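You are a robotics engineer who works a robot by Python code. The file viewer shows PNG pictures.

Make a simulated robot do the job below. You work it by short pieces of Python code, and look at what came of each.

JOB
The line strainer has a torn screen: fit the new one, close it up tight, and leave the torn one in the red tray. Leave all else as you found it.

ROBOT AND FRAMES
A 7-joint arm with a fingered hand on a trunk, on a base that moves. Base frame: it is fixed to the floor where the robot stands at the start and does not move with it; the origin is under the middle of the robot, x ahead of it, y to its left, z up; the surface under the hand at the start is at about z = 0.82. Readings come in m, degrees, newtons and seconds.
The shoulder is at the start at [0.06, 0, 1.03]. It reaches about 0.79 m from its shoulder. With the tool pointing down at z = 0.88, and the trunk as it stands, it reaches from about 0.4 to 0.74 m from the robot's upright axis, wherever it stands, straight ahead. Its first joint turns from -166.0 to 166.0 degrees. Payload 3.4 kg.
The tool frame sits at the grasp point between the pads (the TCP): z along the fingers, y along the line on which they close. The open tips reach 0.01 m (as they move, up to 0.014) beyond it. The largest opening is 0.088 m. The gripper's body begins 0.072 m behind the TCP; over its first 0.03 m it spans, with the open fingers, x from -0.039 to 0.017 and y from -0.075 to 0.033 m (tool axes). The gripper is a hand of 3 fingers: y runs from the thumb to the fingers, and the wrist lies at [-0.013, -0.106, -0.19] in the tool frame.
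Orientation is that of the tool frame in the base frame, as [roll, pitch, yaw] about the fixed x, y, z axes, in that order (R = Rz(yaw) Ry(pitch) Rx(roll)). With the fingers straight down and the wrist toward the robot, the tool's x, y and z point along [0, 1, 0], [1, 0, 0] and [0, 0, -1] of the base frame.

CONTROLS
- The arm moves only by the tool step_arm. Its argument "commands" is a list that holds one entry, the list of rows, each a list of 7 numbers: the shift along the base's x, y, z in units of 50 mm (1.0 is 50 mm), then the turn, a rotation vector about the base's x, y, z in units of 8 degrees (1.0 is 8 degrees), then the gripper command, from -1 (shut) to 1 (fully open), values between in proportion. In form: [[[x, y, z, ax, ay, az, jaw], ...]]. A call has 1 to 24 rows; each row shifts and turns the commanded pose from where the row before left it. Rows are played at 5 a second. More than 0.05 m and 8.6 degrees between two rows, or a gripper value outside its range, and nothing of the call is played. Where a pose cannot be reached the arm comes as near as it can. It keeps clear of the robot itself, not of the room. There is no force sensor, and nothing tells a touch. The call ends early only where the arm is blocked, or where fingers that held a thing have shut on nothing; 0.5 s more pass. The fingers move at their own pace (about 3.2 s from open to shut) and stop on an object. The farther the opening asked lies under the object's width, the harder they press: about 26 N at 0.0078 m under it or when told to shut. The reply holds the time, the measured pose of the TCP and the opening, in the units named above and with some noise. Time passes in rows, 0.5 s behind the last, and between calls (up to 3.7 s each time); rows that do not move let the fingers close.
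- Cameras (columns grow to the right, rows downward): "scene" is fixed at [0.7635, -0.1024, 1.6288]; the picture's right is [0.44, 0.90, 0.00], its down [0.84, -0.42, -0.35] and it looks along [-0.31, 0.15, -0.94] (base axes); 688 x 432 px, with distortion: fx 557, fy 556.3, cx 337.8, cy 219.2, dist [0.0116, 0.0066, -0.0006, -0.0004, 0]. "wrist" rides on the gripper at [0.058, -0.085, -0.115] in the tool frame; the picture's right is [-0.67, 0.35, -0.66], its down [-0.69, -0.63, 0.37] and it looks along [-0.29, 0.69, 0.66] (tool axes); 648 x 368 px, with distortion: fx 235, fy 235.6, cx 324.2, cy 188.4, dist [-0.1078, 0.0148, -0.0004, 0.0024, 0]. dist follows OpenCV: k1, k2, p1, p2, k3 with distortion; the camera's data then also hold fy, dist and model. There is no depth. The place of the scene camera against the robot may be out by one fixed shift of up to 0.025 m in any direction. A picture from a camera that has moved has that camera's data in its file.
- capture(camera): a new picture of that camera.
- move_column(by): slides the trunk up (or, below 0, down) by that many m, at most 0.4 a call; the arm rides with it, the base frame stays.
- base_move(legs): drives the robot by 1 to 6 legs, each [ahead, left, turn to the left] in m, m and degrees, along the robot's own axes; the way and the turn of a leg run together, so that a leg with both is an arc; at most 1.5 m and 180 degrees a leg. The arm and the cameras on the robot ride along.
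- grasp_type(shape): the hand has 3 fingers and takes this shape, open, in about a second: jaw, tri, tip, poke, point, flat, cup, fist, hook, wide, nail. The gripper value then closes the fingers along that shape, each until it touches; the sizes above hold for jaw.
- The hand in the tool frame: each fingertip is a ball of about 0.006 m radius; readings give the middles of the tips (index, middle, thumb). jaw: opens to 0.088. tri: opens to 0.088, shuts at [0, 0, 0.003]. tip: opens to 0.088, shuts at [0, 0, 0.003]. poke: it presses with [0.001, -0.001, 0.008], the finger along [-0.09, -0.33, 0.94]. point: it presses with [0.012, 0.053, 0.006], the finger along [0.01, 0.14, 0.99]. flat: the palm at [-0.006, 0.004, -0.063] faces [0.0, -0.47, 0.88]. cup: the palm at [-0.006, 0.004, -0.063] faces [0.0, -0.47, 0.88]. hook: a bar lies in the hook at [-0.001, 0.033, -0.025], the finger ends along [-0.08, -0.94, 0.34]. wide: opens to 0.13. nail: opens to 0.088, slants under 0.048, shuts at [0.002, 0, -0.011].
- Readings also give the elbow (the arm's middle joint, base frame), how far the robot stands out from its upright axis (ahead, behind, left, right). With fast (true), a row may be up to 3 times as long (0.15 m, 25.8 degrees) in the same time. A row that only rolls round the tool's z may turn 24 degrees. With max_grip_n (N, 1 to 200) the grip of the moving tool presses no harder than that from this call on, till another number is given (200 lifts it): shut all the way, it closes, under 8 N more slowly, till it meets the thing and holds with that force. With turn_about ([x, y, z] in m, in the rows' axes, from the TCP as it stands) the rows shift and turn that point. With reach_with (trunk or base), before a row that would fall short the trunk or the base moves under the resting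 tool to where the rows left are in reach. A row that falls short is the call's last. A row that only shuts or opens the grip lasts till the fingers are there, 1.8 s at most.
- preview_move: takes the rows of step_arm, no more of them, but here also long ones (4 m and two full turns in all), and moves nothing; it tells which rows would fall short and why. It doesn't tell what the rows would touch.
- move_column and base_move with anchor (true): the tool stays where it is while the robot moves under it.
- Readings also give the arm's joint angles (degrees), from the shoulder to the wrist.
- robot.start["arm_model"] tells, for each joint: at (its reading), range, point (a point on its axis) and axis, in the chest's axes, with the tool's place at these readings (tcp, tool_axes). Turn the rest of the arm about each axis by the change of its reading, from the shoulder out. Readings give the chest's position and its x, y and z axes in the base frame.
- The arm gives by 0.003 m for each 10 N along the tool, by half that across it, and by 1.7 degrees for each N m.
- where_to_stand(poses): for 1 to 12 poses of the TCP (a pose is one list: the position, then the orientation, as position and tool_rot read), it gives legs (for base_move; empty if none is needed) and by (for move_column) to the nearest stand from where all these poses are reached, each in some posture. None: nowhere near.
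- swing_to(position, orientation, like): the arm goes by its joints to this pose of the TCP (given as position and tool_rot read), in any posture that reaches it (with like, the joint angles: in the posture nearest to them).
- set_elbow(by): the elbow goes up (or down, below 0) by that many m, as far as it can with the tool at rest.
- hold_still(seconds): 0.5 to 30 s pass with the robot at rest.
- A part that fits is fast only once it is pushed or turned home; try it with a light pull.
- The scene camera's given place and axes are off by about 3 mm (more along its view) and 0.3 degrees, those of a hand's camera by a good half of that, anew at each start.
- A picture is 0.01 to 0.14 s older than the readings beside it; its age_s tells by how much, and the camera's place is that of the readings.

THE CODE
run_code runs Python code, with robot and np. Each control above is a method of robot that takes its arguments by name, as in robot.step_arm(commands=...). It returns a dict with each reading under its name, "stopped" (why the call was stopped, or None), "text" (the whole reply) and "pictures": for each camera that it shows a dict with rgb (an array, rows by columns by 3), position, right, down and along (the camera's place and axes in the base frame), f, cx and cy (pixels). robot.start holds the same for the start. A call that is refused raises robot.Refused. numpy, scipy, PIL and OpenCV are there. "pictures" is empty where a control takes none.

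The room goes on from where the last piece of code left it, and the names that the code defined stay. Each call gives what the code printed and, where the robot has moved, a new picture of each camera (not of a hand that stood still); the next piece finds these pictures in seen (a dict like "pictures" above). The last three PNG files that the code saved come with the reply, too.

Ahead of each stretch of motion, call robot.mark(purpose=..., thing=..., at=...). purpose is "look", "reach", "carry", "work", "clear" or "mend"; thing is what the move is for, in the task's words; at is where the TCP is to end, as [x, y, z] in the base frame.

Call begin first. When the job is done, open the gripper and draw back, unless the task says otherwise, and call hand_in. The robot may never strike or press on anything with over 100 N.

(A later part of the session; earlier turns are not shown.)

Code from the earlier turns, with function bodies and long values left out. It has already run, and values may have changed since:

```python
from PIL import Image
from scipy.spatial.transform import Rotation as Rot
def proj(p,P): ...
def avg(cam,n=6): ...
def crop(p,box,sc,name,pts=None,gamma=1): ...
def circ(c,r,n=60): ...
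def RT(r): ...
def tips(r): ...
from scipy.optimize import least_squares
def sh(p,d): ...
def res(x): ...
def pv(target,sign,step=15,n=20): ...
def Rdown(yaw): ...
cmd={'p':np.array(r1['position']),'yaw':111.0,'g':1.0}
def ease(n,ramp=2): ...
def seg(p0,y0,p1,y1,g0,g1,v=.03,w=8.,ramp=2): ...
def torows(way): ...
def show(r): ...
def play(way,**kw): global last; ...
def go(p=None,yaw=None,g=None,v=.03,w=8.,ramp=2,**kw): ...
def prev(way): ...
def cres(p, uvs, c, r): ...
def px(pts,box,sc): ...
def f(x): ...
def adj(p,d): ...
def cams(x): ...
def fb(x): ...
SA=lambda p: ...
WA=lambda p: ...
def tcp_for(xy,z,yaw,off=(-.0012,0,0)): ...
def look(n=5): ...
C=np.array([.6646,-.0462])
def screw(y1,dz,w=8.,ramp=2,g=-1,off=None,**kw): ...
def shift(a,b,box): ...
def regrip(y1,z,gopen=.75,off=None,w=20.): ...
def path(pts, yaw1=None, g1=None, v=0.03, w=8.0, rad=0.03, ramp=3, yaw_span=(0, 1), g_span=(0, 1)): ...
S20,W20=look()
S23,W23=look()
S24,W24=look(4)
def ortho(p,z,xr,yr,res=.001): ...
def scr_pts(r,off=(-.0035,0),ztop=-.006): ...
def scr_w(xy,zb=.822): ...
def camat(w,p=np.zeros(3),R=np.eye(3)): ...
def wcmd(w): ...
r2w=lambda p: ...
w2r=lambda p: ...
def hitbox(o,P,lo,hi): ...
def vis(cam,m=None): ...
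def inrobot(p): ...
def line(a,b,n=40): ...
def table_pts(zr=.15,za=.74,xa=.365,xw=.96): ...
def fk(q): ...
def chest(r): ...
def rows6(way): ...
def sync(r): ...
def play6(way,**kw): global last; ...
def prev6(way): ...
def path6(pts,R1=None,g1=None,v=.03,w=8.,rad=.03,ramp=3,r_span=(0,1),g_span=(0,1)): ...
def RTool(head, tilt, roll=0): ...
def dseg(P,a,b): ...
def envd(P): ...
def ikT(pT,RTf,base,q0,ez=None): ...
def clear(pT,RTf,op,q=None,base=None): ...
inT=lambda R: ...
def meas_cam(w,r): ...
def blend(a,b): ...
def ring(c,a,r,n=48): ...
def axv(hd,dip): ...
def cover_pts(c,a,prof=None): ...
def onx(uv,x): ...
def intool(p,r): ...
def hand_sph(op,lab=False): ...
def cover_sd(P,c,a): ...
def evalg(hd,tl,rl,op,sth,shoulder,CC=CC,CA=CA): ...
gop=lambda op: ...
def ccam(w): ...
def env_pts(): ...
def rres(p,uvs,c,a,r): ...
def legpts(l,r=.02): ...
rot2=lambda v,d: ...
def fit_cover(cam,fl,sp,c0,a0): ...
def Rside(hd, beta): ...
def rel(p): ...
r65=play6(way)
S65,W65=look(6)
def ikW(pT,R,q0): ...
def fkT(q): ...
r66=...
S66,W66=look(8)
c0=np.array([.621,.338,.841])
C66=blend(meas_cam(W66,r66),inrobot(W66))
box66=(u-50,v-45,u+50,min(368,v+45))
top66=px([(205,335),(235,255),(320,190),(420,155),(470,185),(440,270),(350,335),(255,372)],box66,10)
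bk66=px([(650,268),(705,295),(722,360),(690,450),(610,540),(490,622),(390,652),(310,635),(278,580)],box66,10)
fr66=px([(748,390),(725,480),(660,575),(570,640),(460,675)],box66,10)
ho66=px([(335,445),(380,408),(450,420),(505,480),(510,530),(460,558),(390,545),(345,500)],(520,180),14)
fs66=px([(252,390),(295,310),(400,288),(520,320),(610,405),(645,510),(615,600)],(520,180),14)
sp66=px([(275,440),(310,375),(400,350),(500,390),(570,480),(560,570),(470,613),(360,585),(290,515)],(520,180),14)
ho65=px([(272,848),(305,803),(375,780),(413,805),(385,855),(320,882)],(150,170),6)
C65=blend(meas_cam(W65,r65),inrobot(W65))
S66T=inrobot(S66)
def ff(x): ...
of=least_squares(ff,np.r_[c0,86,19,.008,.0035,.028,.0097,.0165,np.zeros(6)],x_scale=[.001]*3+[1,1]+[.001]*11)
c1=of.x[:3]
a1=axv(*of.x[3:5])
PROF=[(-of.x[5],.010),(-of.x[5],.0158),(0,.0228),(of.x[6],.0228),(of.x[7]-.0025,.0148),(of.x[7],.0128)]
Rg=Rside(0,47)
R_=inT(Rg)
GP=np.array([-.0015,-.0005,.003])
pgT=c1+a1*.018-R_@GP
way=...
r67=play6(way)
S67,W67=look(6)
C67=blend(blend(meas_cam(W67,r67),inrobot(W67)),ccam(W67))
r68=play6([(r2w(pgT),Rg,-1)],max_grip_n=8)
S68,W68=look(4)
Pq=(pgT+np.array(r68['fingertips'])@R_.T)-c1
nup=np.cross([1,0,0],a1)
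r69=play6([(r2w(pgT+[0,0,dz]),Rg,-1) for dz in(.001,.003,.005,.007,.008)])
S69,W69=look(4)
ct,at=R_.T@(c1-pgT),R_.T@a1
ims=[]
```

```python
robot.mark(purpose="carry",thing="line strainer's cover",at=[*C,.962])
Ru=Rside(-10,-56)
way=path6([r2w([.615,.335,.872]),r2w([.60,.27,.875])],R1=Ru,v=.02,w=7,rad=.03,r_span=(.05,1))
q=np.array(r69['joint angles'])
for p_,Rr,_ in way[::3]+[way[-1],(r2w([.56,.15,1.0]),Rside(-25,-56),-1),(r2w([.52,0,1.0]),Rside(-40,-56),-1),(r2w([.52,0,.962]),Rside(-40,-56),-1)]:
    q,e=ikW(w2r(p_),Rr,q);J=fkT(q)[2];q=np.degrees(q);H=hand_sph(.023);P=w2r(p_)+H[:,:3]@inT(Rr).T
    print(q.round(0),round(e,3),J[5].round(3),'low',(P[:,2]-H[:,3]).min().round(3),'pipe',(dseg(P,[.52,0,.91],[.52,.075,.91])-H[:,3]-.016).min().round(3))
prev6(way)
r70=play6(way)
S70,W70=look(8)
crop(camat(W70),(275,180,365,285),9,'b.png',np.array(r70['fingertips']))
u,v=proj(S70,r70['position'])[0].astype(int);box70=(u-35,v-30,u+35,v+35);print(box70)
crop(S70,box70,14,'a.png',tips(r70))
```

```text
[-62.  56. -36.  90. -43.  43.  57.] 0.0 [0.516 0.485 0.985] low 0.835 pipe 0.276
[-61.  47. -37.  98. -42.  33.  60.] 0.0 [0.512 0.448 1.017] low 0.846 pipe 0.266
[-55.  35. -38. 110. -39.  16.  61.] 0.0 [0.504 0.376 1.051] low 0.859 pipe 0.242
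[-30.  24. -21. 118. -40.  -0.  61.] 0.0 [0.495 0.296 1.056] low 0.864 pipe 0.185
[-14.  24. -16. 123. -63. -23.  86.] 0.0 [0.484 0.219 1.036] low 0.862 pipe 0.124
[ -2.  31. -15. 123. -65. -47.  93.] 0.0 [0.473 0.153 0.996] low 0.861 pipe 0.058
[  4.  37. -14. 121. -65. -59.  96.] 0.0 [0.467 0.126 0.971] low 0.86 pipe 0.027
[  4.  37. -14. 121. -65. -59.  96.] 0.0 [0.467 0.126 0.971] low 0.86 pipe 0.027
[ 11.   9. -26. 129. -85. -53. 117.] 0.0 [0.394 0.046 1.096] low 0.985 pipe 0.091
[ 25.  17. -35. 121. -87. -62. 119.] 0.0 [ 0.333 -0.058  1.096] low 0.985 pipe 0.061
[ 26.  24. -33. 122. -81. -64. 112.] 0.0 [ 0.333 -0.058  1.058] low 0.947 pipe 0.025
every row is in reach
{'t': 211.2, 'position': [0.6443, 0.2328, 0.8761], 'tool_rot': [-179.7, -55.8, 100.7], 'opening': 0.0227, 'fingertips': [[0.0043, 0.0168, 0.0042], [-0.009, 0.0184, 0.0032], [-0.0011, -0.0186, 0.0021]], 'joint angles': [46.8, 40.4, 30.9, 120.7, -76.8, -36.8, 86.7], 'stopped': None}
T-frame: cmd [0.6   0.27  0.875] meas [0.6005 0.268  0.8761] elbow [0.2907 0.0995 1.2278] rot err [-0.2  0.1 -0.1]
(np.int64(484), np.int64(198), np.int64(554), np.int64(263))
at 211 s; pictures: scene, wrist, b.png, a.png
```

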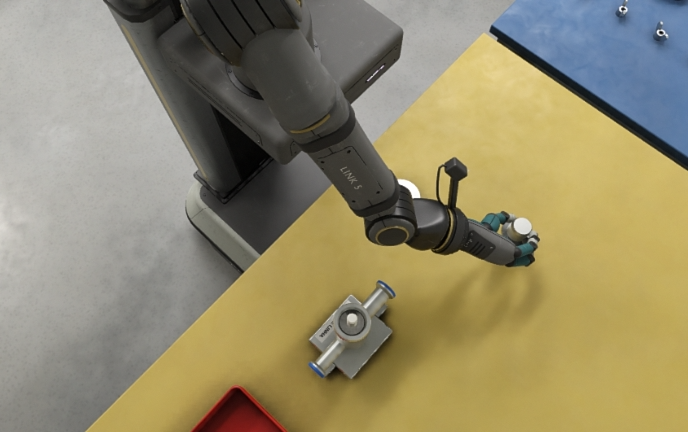

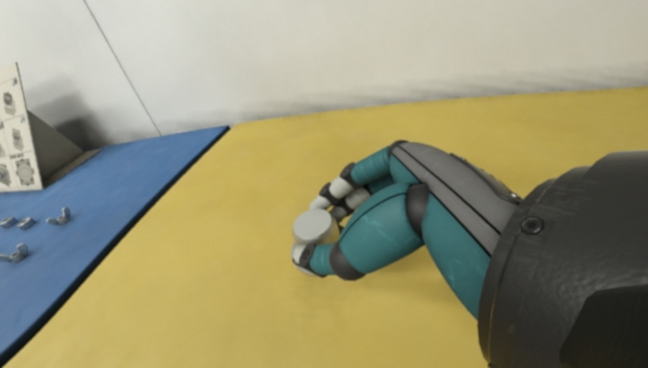

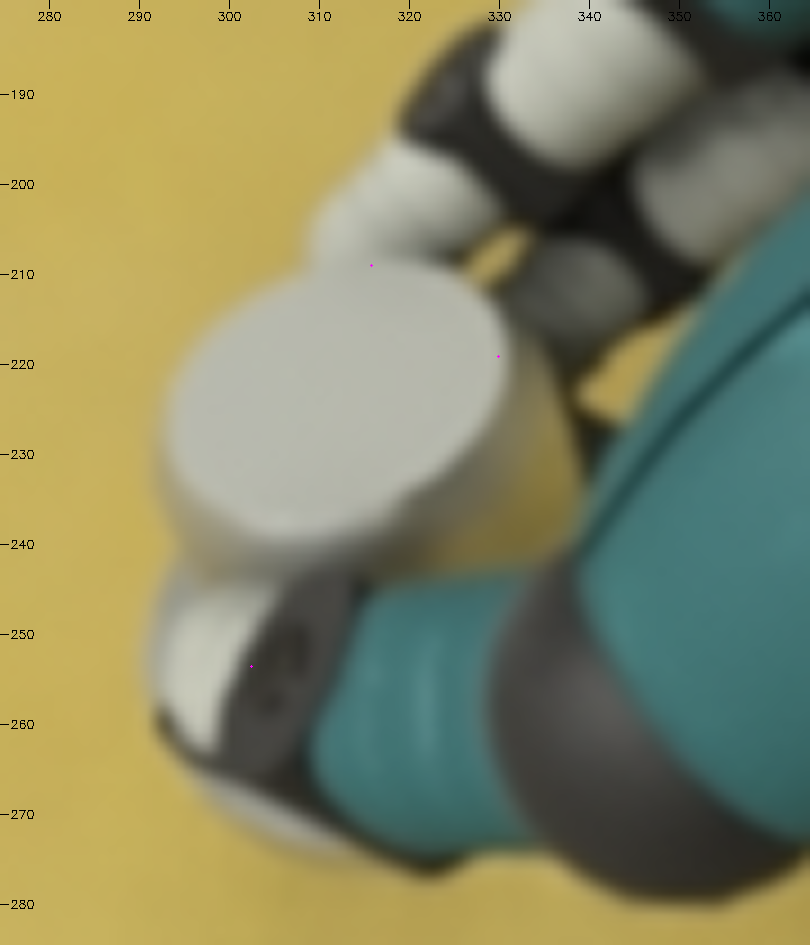

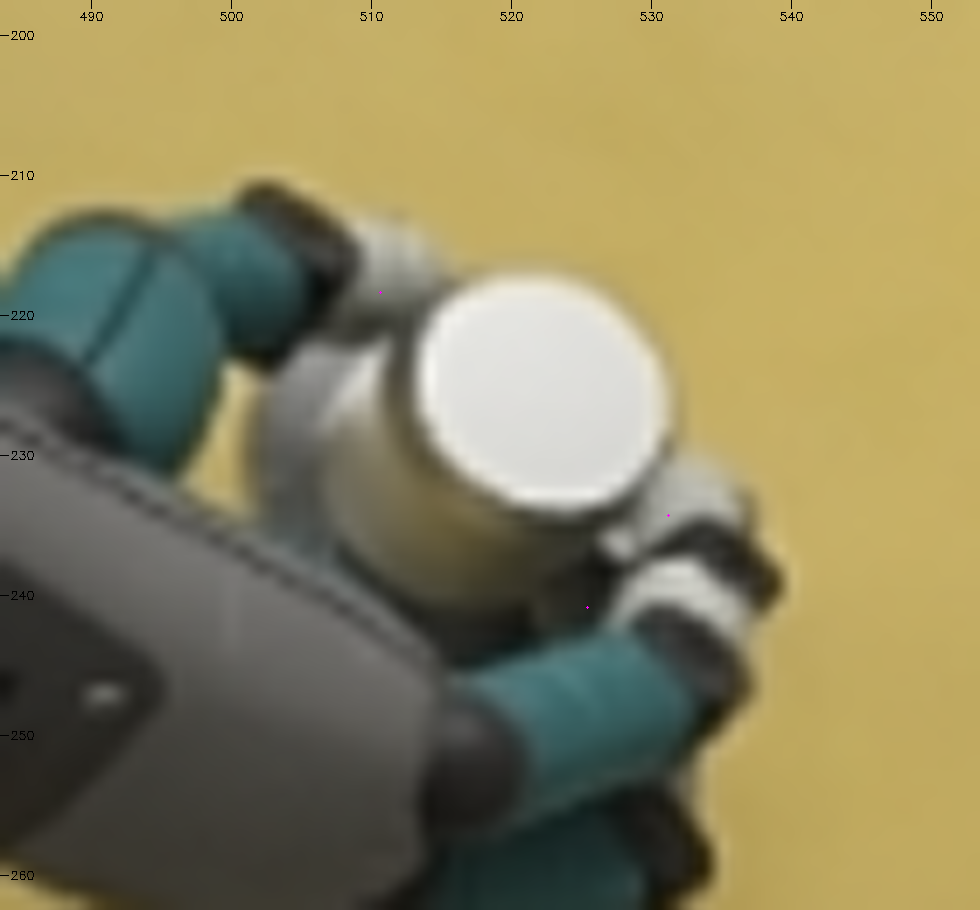

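```python
tw=px([(166,430),(185,360),(245,300),(310,272),(430,266),(490,305),(507,370),(470,450),(390,512),(295,537),(205,505)],(275,180),9)
fw=px([(165,580),(146,650),(157,725),(215,810),(290,853),(345,862)],(275,180),9)
ts_=px([(420,360),(450,298),(530,272),(620,305),(668,395),(640,475),(565,510),(470,470)],box70,14)
bs=px([(325,430),(335,520),(395,590),(470,612)],box70,14)
fs_=px([(290,350),(255,400),(248,460),(262,525)],box70,14)
S70t=intool(S70,r70);Wt=camat(W70)
def ff(x):
    c_=x[:3];a=x[3:6]/np.linalg.norm(x[3:6]);d=x[6:9]
    return np.r_[rres(Wt,tw,c_+a*.0284,a,.0127),rres(Wt,fw[:2],c_+a*.0035,a,.0226),rres(Wt,fw[2:],c_+a*.001,a,.0226),rres(S70t,ts_,c_+d+a*.0284,a,.0127),rres(S70t,bs,c_+d+a*.0043,a,.0148),rres(S70t,fs_,c_+d+a*.0035,a,.0226),d/.0015,(np.linalg.norm(x[3:6])-1)*10]
of=least_squares(ff,np.r_[ct,at,0,0,0],x_scale=[.001]*3+[.02]*3+[.001]*3);print(of.x,of.fun.round(1),ct,at)
ct2,at2=of.x[:3],of.x[3:6];print('gamma',np.degrees(np.arctan2(at2[0],-at2[2])),'side',np.degrees(np.arcsin(at2[1])),np.degrees(np.sqrt(np.diag(np.linalg.inv(of.jac.T@of.jac)))[3:6])*.5)
crop(Wt,(275,180,365,285),9,'b.png',cover_pts(ct2,at2,PROF[2:]))
crop(S70t,box70,14,'a.png',cover_pts(ct2+of.x[6:9],at2,PROF[3:]+[(.0043,.0148)]))
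```

```text
[-0.0188  0.0016  0.0129  0.8467 -0.0458 -0.5302  0.0013 -0.0006  0.0007] [-0.2  0.   0.  -0.3  0.1  0.2  0.1 -0.1  0.1  0.5 -0.1 -0.5  0.   0.7  0.1 -0.2 -0.7 -0.4  0.1  0.3  0.3 -0.  -0.1  0.1 -0.5  0.4  0.1  0.2 -0.2
 -0.1  0.2 -0.1 -0.3  0.9 -0.4  0.5 -0. ] [-0.0172 -0.0005  0.0119] [ 0.8706 -0.002  -0.4921]
gamma 57.94613786886591 side -2.6244898175565012 [2.4389 0.5868 1.571 ]
at 211 s; pictures: b.png, a.png
```

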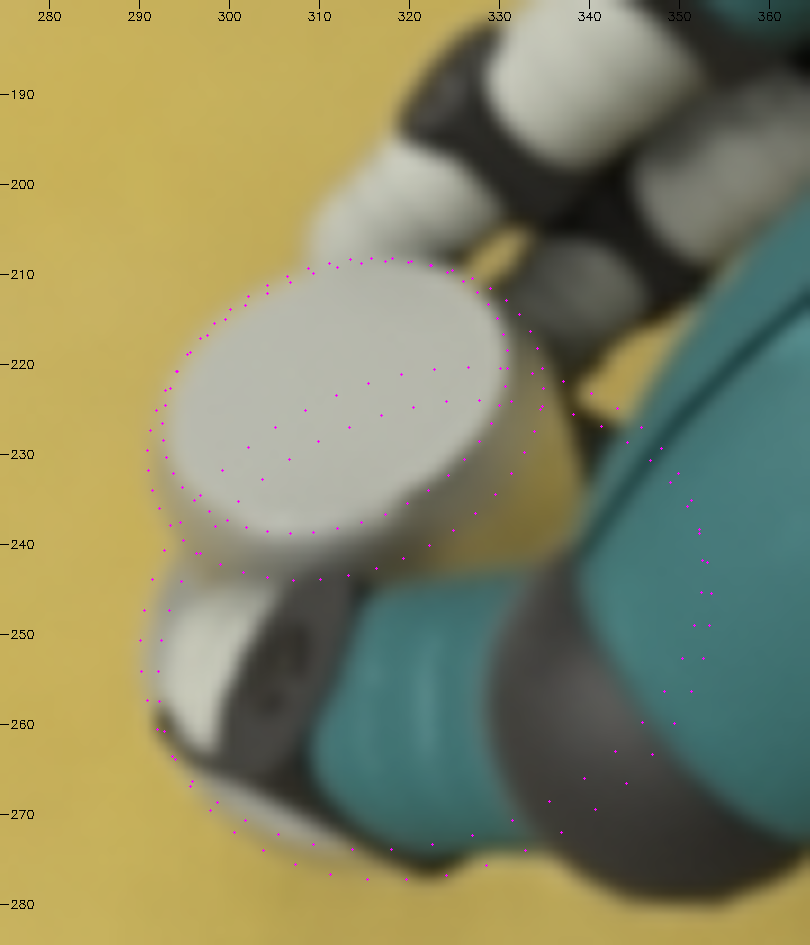

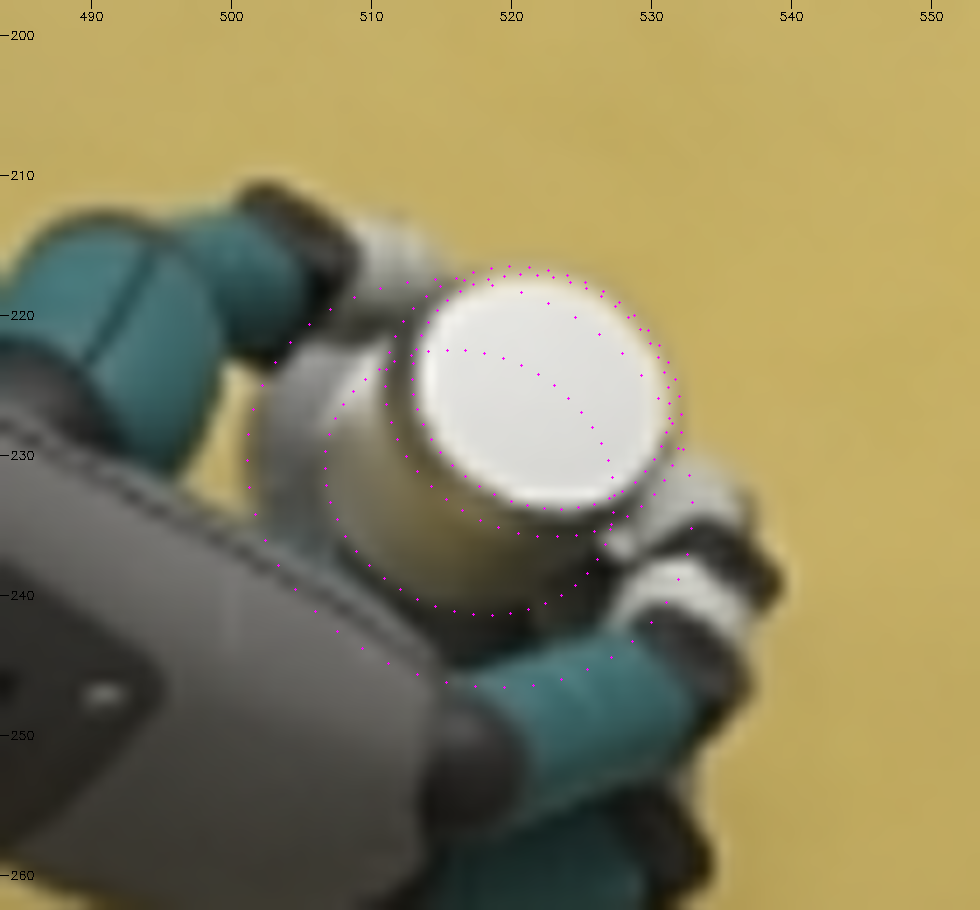

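```python
at3=np.array([.848,-.03,-.529]);at3/=np.linalg.norm(at3);ct3=np.array([-.0181,.001,.0131])
def upright(hd,at):
    R0=Rside(hd,-58);a=R0.apply(at);ax_=np.cross(a,[0,0,1.]);return Rot.from_rotvec(ax_/np.linalg.norm(ax_)*np.arcsin(np.linalg.norm(ax_)))*R0
Rp=upright(-35,at3)
cov_tcp=lambda z,dxy=(0,0): np.r_[C+dxy,z]-Rp.apply(ct3)
way=path6([r2w([.595,.255,1.02]),cov_tcp(1.0),cov_tcp(.973)],R1=Rp,v=.02,rad=.05,r_span=(.2,.85))
print(len(way));prev6(way+[(cov_tcp(.94),Rp,-1)])
r71=play6(way)
S71,W71=look(8)
print('in-hand',shift(W70,W71,(292,212,330,242)))
wc=camat(W71,cmd['p'],cmd['R'].as_matrix())
crop(wc,(265,190,385,345),7,'b.png',np.vstack([circ([*C,.973+.0284],.0127),circ([*C,.973],.0226),circ([*C,.942],.0228)]))
crop(S71,(320,285,390,350),14,'a.png',np.vstack([circ([*C,.973+.0284],.0127),circ([*C,.9765],.0226)]))
crop(S20,(320,285,390,350),14,'c.png',np.vstack([circ([*C,.9704],.0127),circ([*C,.9455],.0226)]))
```

```text
24
Traceback (most recent call last):
  File "code95", line 8, in <module>
    print(len(way));prev6(way+[(cov_tcp(.94),Rp,-1)])
                    ~~~~~^^^^^^^^^^^^^^^^^^^^^^^^^^^^
  File "code61", line 30, in prev6
    def prev6(way): print(robot.preview_move(commands=[rows6(way)])['text'].split('\n')[0])
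                          ~~~~~~~~~~~~~~~~~~^^^^^^^^^^^^^^^^^^^^^^^
Refused: the rows must be a list of 1 to 24 entries
at 211 s; pictures: none, as the robot has not moved
```

```python
prev6(way[1:]+[(cov_tcp(.94),Rp,-1)])
r71=play6(way)
S71,W71=look(8)
print('in-hand',shift(W70,W71,(292,212,330,242)))
wc=camat(W71,cmd['p'],cmd['R'].as_matrix())
crop(wc,(265,190,385,345),7,'b.png',np.vstack([circ([*C,.973+.0284],.0127),circ([*C,.973],.0226),circ([*C,.942],.0228)]))
crop(S71,(320,285,390,350),14,'a.png',np.vstack([circ([*C,.973+.0284],.0127),circ([*C,.9765],.0226)]))
crop(S20,(320,285,390,350),14,'c.png',np.vstack([circ([*C,.9704],.0127),circ([*C,.9455],.0226)]))
```

```text
every row is in reach
{'t': 216.5, 'position': [0.6651, -0.0479, 0.996], 'tool_rot': [-176.9, -57.9, 73.7], 'opening': 0.0241, 'fingertips': [[0.0048, 0.0168, 0.0037], [-0.0094, 0.0167, 0.0021], [0.0, -0.0201, 0.0026]], 'joint angles': [68.8, 19.7, 11.7, 115.5, -101.1, -57.0, 122.8], 'stopped': None}
T-frame: cmd [ 0.5183 -0.0008  0.9953] meas [ 0.5194 -0.0015  0.996 ] elbow [0.197  0.1181 1.2842] rot err [-0.1 -0.   0.3]
in-hand (array([-0.51,  0.31]), 0.976)
at 217 s; pictures: scene, wrist, b.png, a.png, c.png
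```

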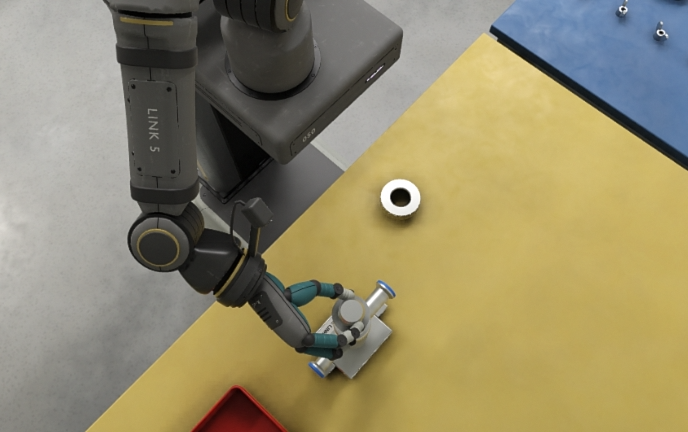

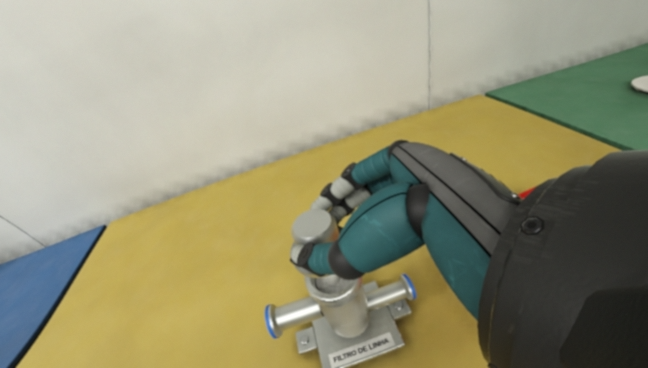

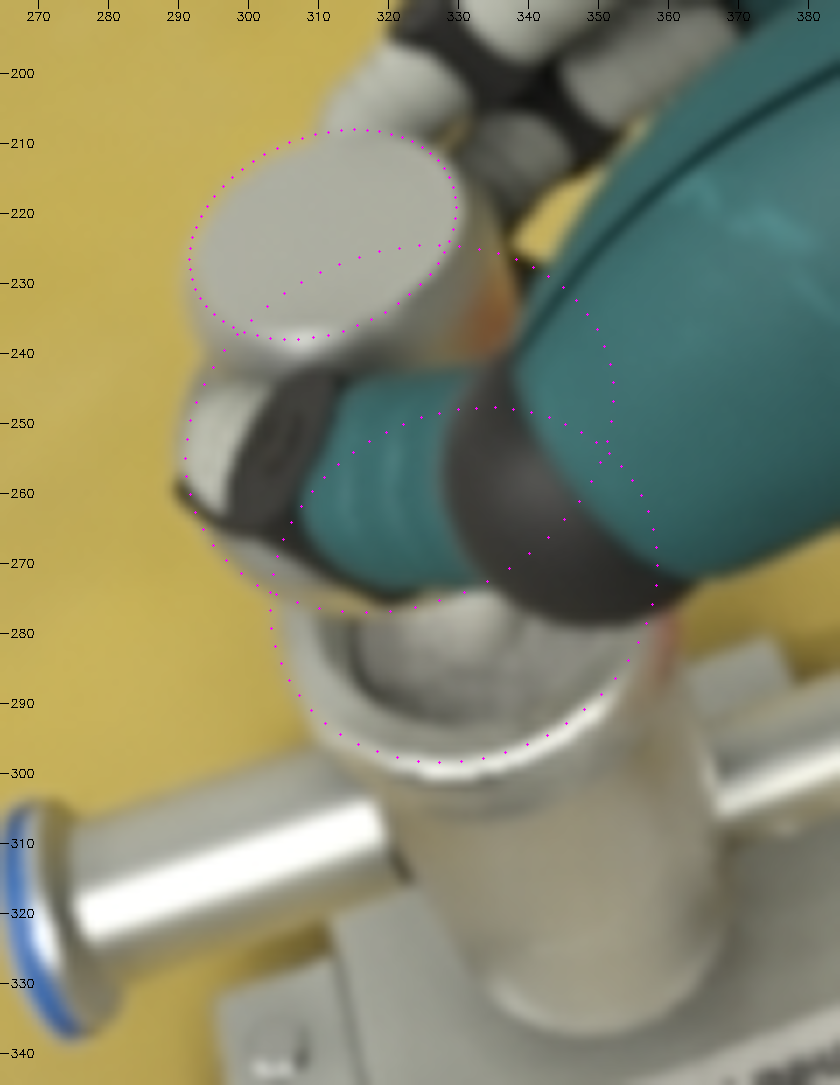

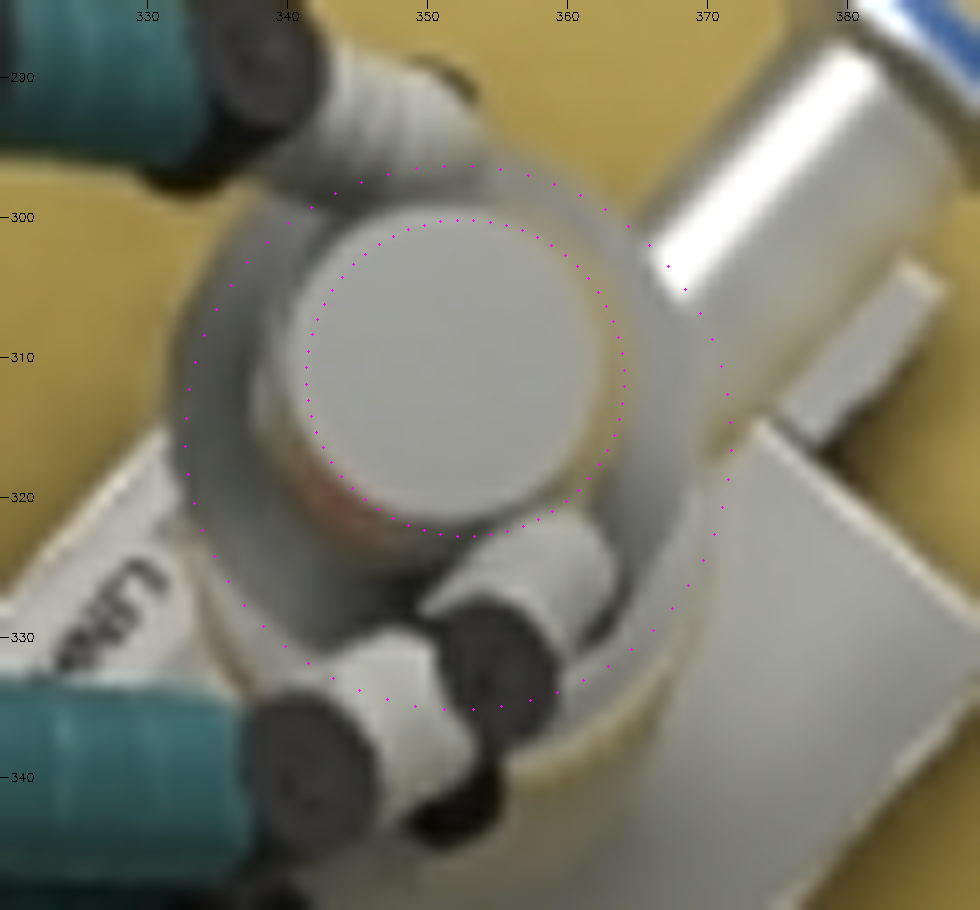

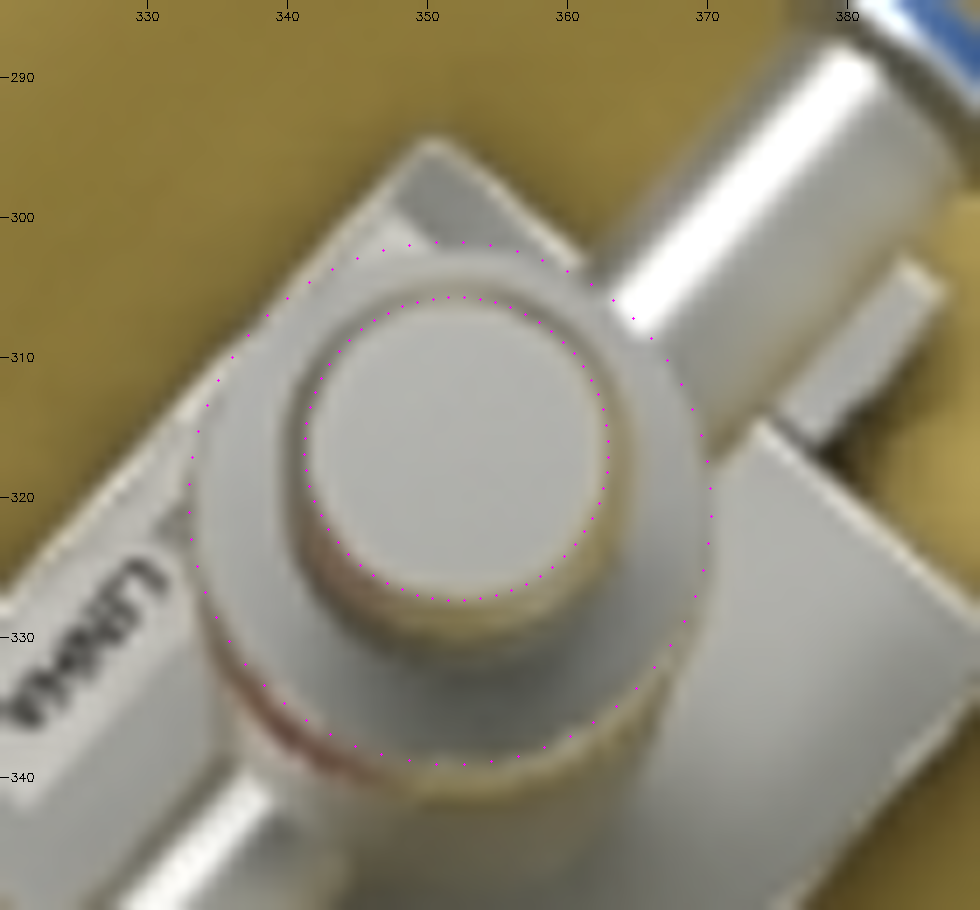

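```python
dxy=np.array([.002,.001])
r72=play6([(cov_tcp(z,dxy*k),Rp,-1) for z,k in((.971,.6),(.968,1),(.963,1),(.958,1),(.954,1),(.951,1))])
S72,W72=look(8)
print('in-hand',shift(W71,W72,(292,212,330,242)))
wc=camat(W72,cmd['p'],cmd['R'].as_matrix())
crop(wc,(265,190,385,320),8,'b.png')
crop(S72,(320,285,390,350),14,'a.png',np.vstack([circ([*C,.951+.0284],.0127),circ([*C,.9545],.0226)]))
```

```text
{'t': 218.3, 'position': [0.6655, -0.0479, 0.9749], 'tool_rot': [-176.9, -57.9, 73.7], 'opening': 0.0221, 'fingertips': [[0.0048, 0.0168, 0.0037], [-0.0096, 0.0177, 0.0025], [-0.0004, -0.0196, 0.0029]], 'joint angles': [70.6, 23.2, 14.2, 115.6, -100.0, -55.1, 119.2], 'stopped': None}
T-frame: cmd [ 0.5206 -0.0006  0.9733] meas [ 0.5197 -0.0017  0.9749] elbow [0.2001 0.105  1.2764] rot err [-0.1 -0.   0.3]
in-hand (array([0.87, 0.36]), 0.991)
at 218 s; pictures: scene, wrist, b.png, a.png
```

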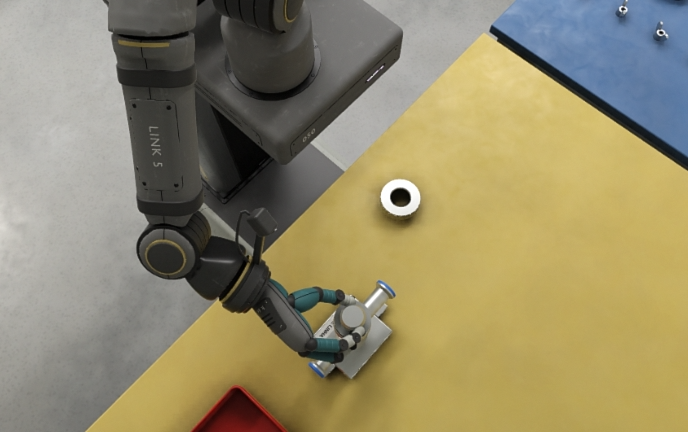

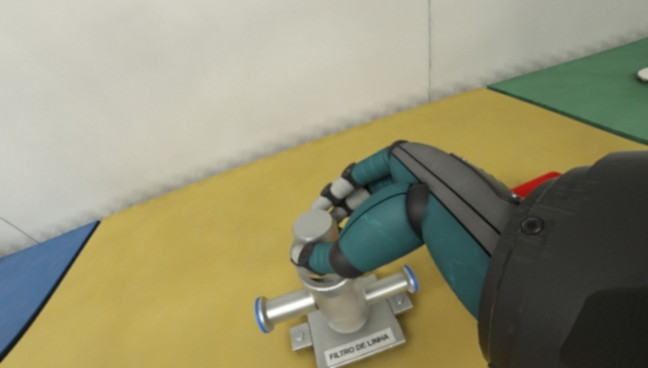

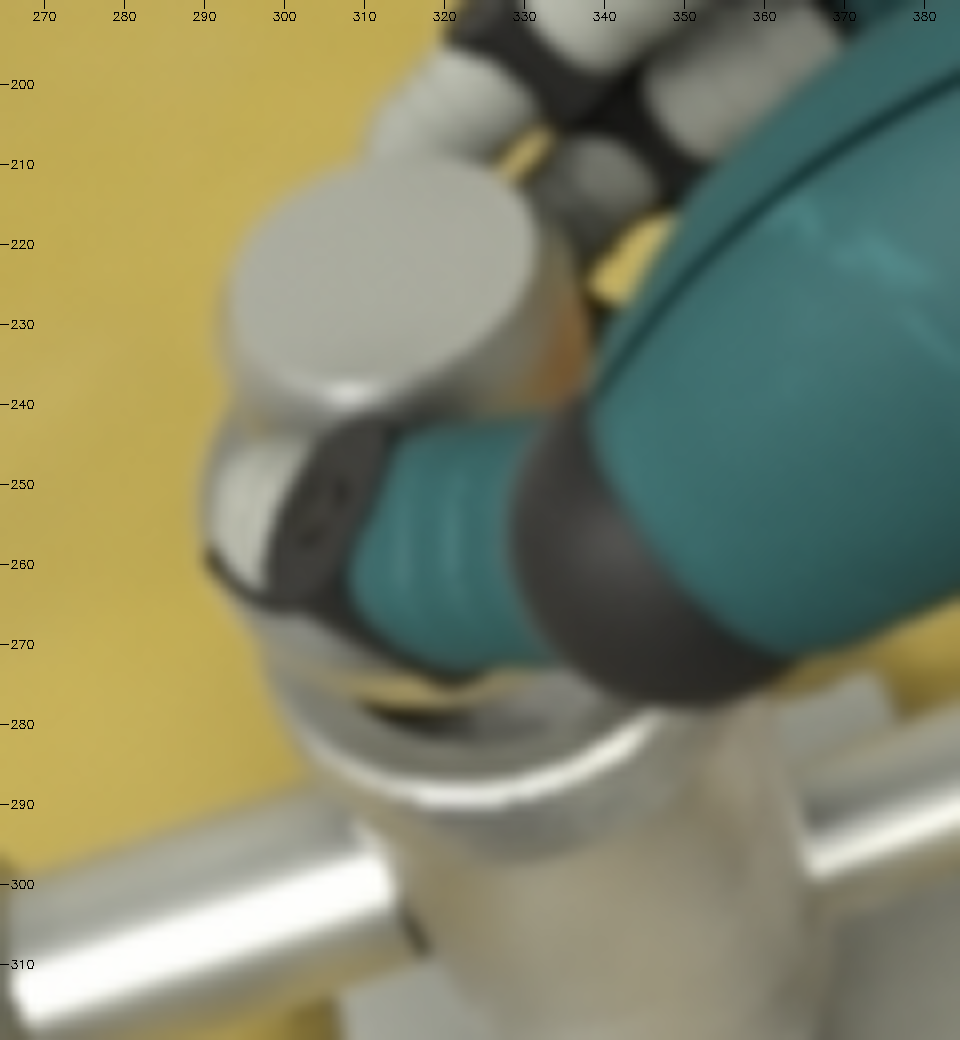

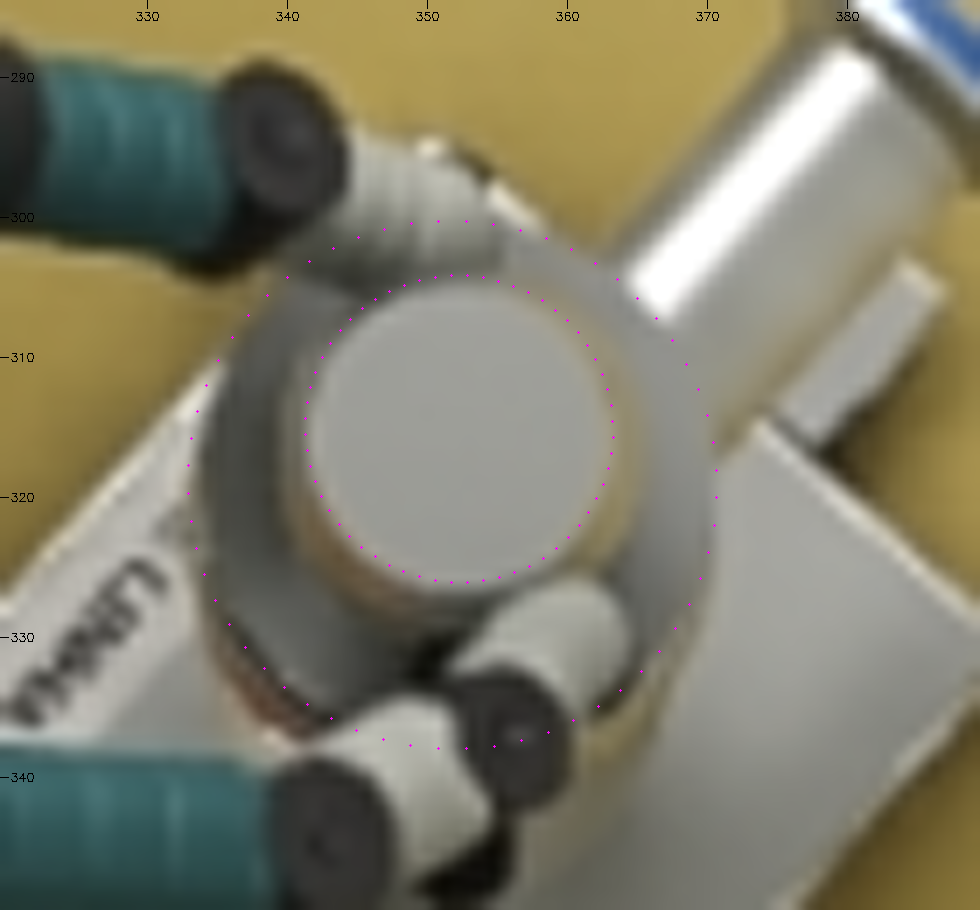

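```python
robot.mark(purpose="carry",thing="strainer cover",at=[float(x) for x in cov_tcp(.9405,dxy)])
Sa,Wa=look(5)
r=play6([(cov_tcp(z,dxy),Rp,-1) for z in (.949,.946,.943,.9415,.9405)])
Sb,Wb=look(5)
u,v=proj(Sb,[[*C,.95]])[0];box=(int(u)-45,int(v)-40,int(u)+45,int(v)+40);print(box)
pts=np.r_[circ([*C,.9704],.0127),circ([*C,.9455],.0226)]
crop(Sb,box,8,'a.png',pts);crop(S20,box,8,'b.png',pts)
Image.fromarray(np.r_[Wa['rgb'],Wb['rgb']]).resize((972,1104)).save('c.png')
```

```text
{'t': 219.6, 'position': [0.6671, -0.0482, 0.9637], 'tool_rot': [-176.9, -57.9, 73.7], 'opening': 0.0217, 'fingertips': [[0.0048, 0.0168, 0.0037], [-0.0096, 0.0177, 0.0025], [-0.0013, -0.0185, 0.0036]], 'joint angles': [70.6, 24.8, 14.1, 115.7, -99.3, -54.8, 117.2], 'stopped': None}
T-frame: cmd [ 0.5206 -0.0006  0.9628] meas [ 0.5211 -0.0025  0.9637] elbow [0.2008 0.0982 1.2701] rot err [-0.1 -0.   0.3]
(306, 279, 396, 359)
at 220 s; pictures: scene, wrist, a.png, b.png, c.png
```

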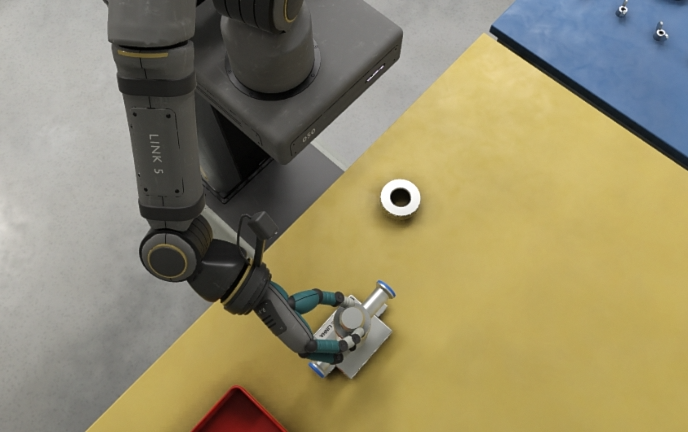

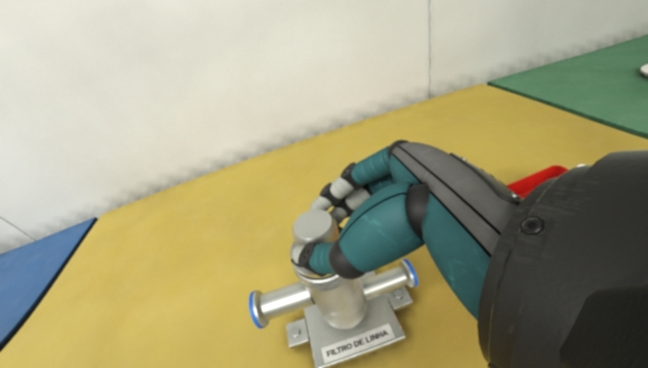

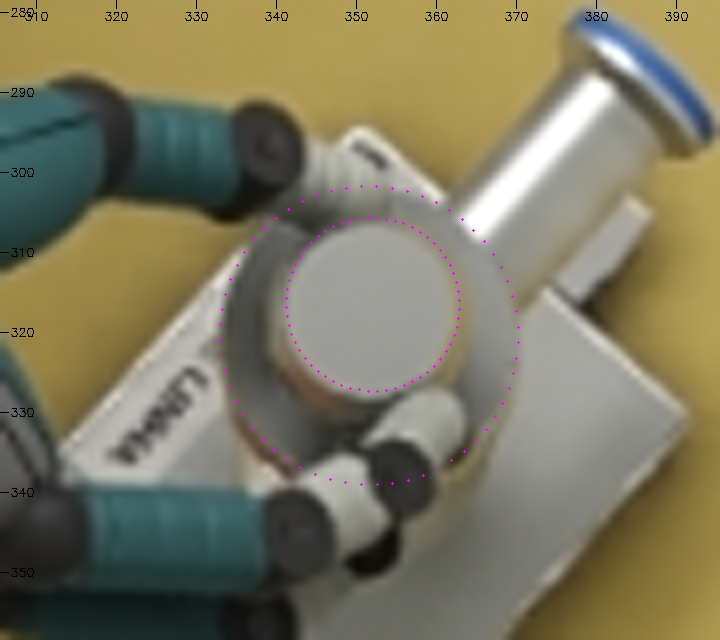

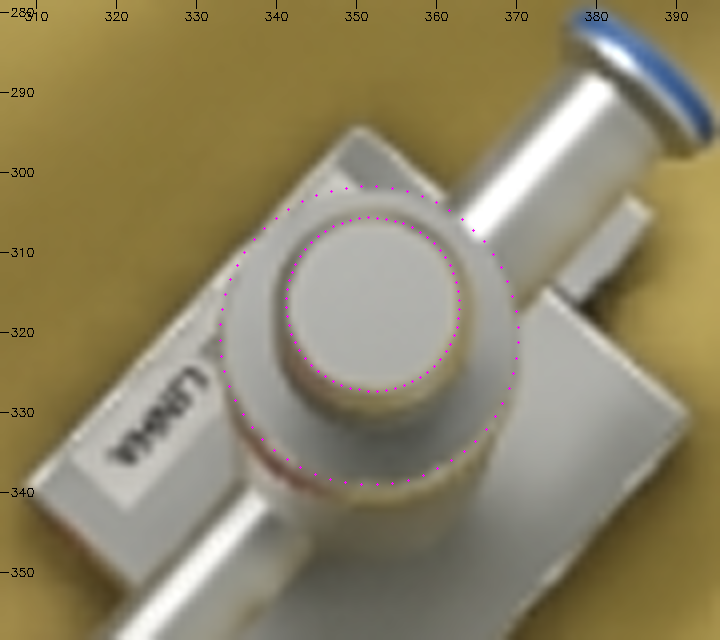

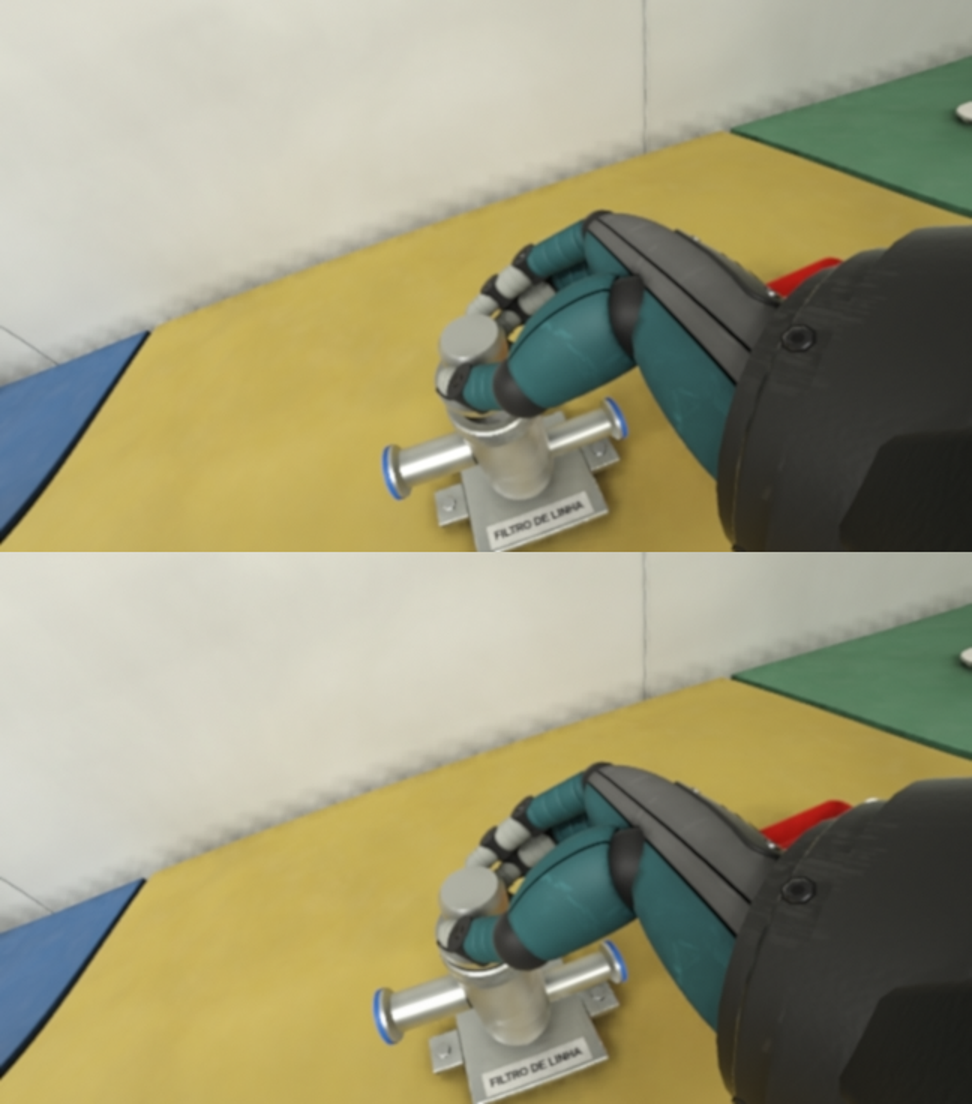

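```python
box=(270,190,380,320)
crop(Wa,box,7,'a.png');crop(Wb,box,7,'b.png')
A=np.array(Image.open('a.png'));B=np.array(Image.open('b.png'));Image.fromarray(np.concatenate([A,B],1)).save('a.png')
print(shift(Wa,Wb,(292,208,335,240)))
crop(Wb,box,7,'b.png',np.r_[circ([*C,.9704],.0127),circ([*C,.942],.0226)])
Image.fromarray(np.r_[W23['rgb'],W24['rgb']]).resize((972,1104)).save('c.png')
```

```text
(array([-0.1 ,  0.13]), 0.997)
at 220 s; pictures: a.png, b.png, c.png
```

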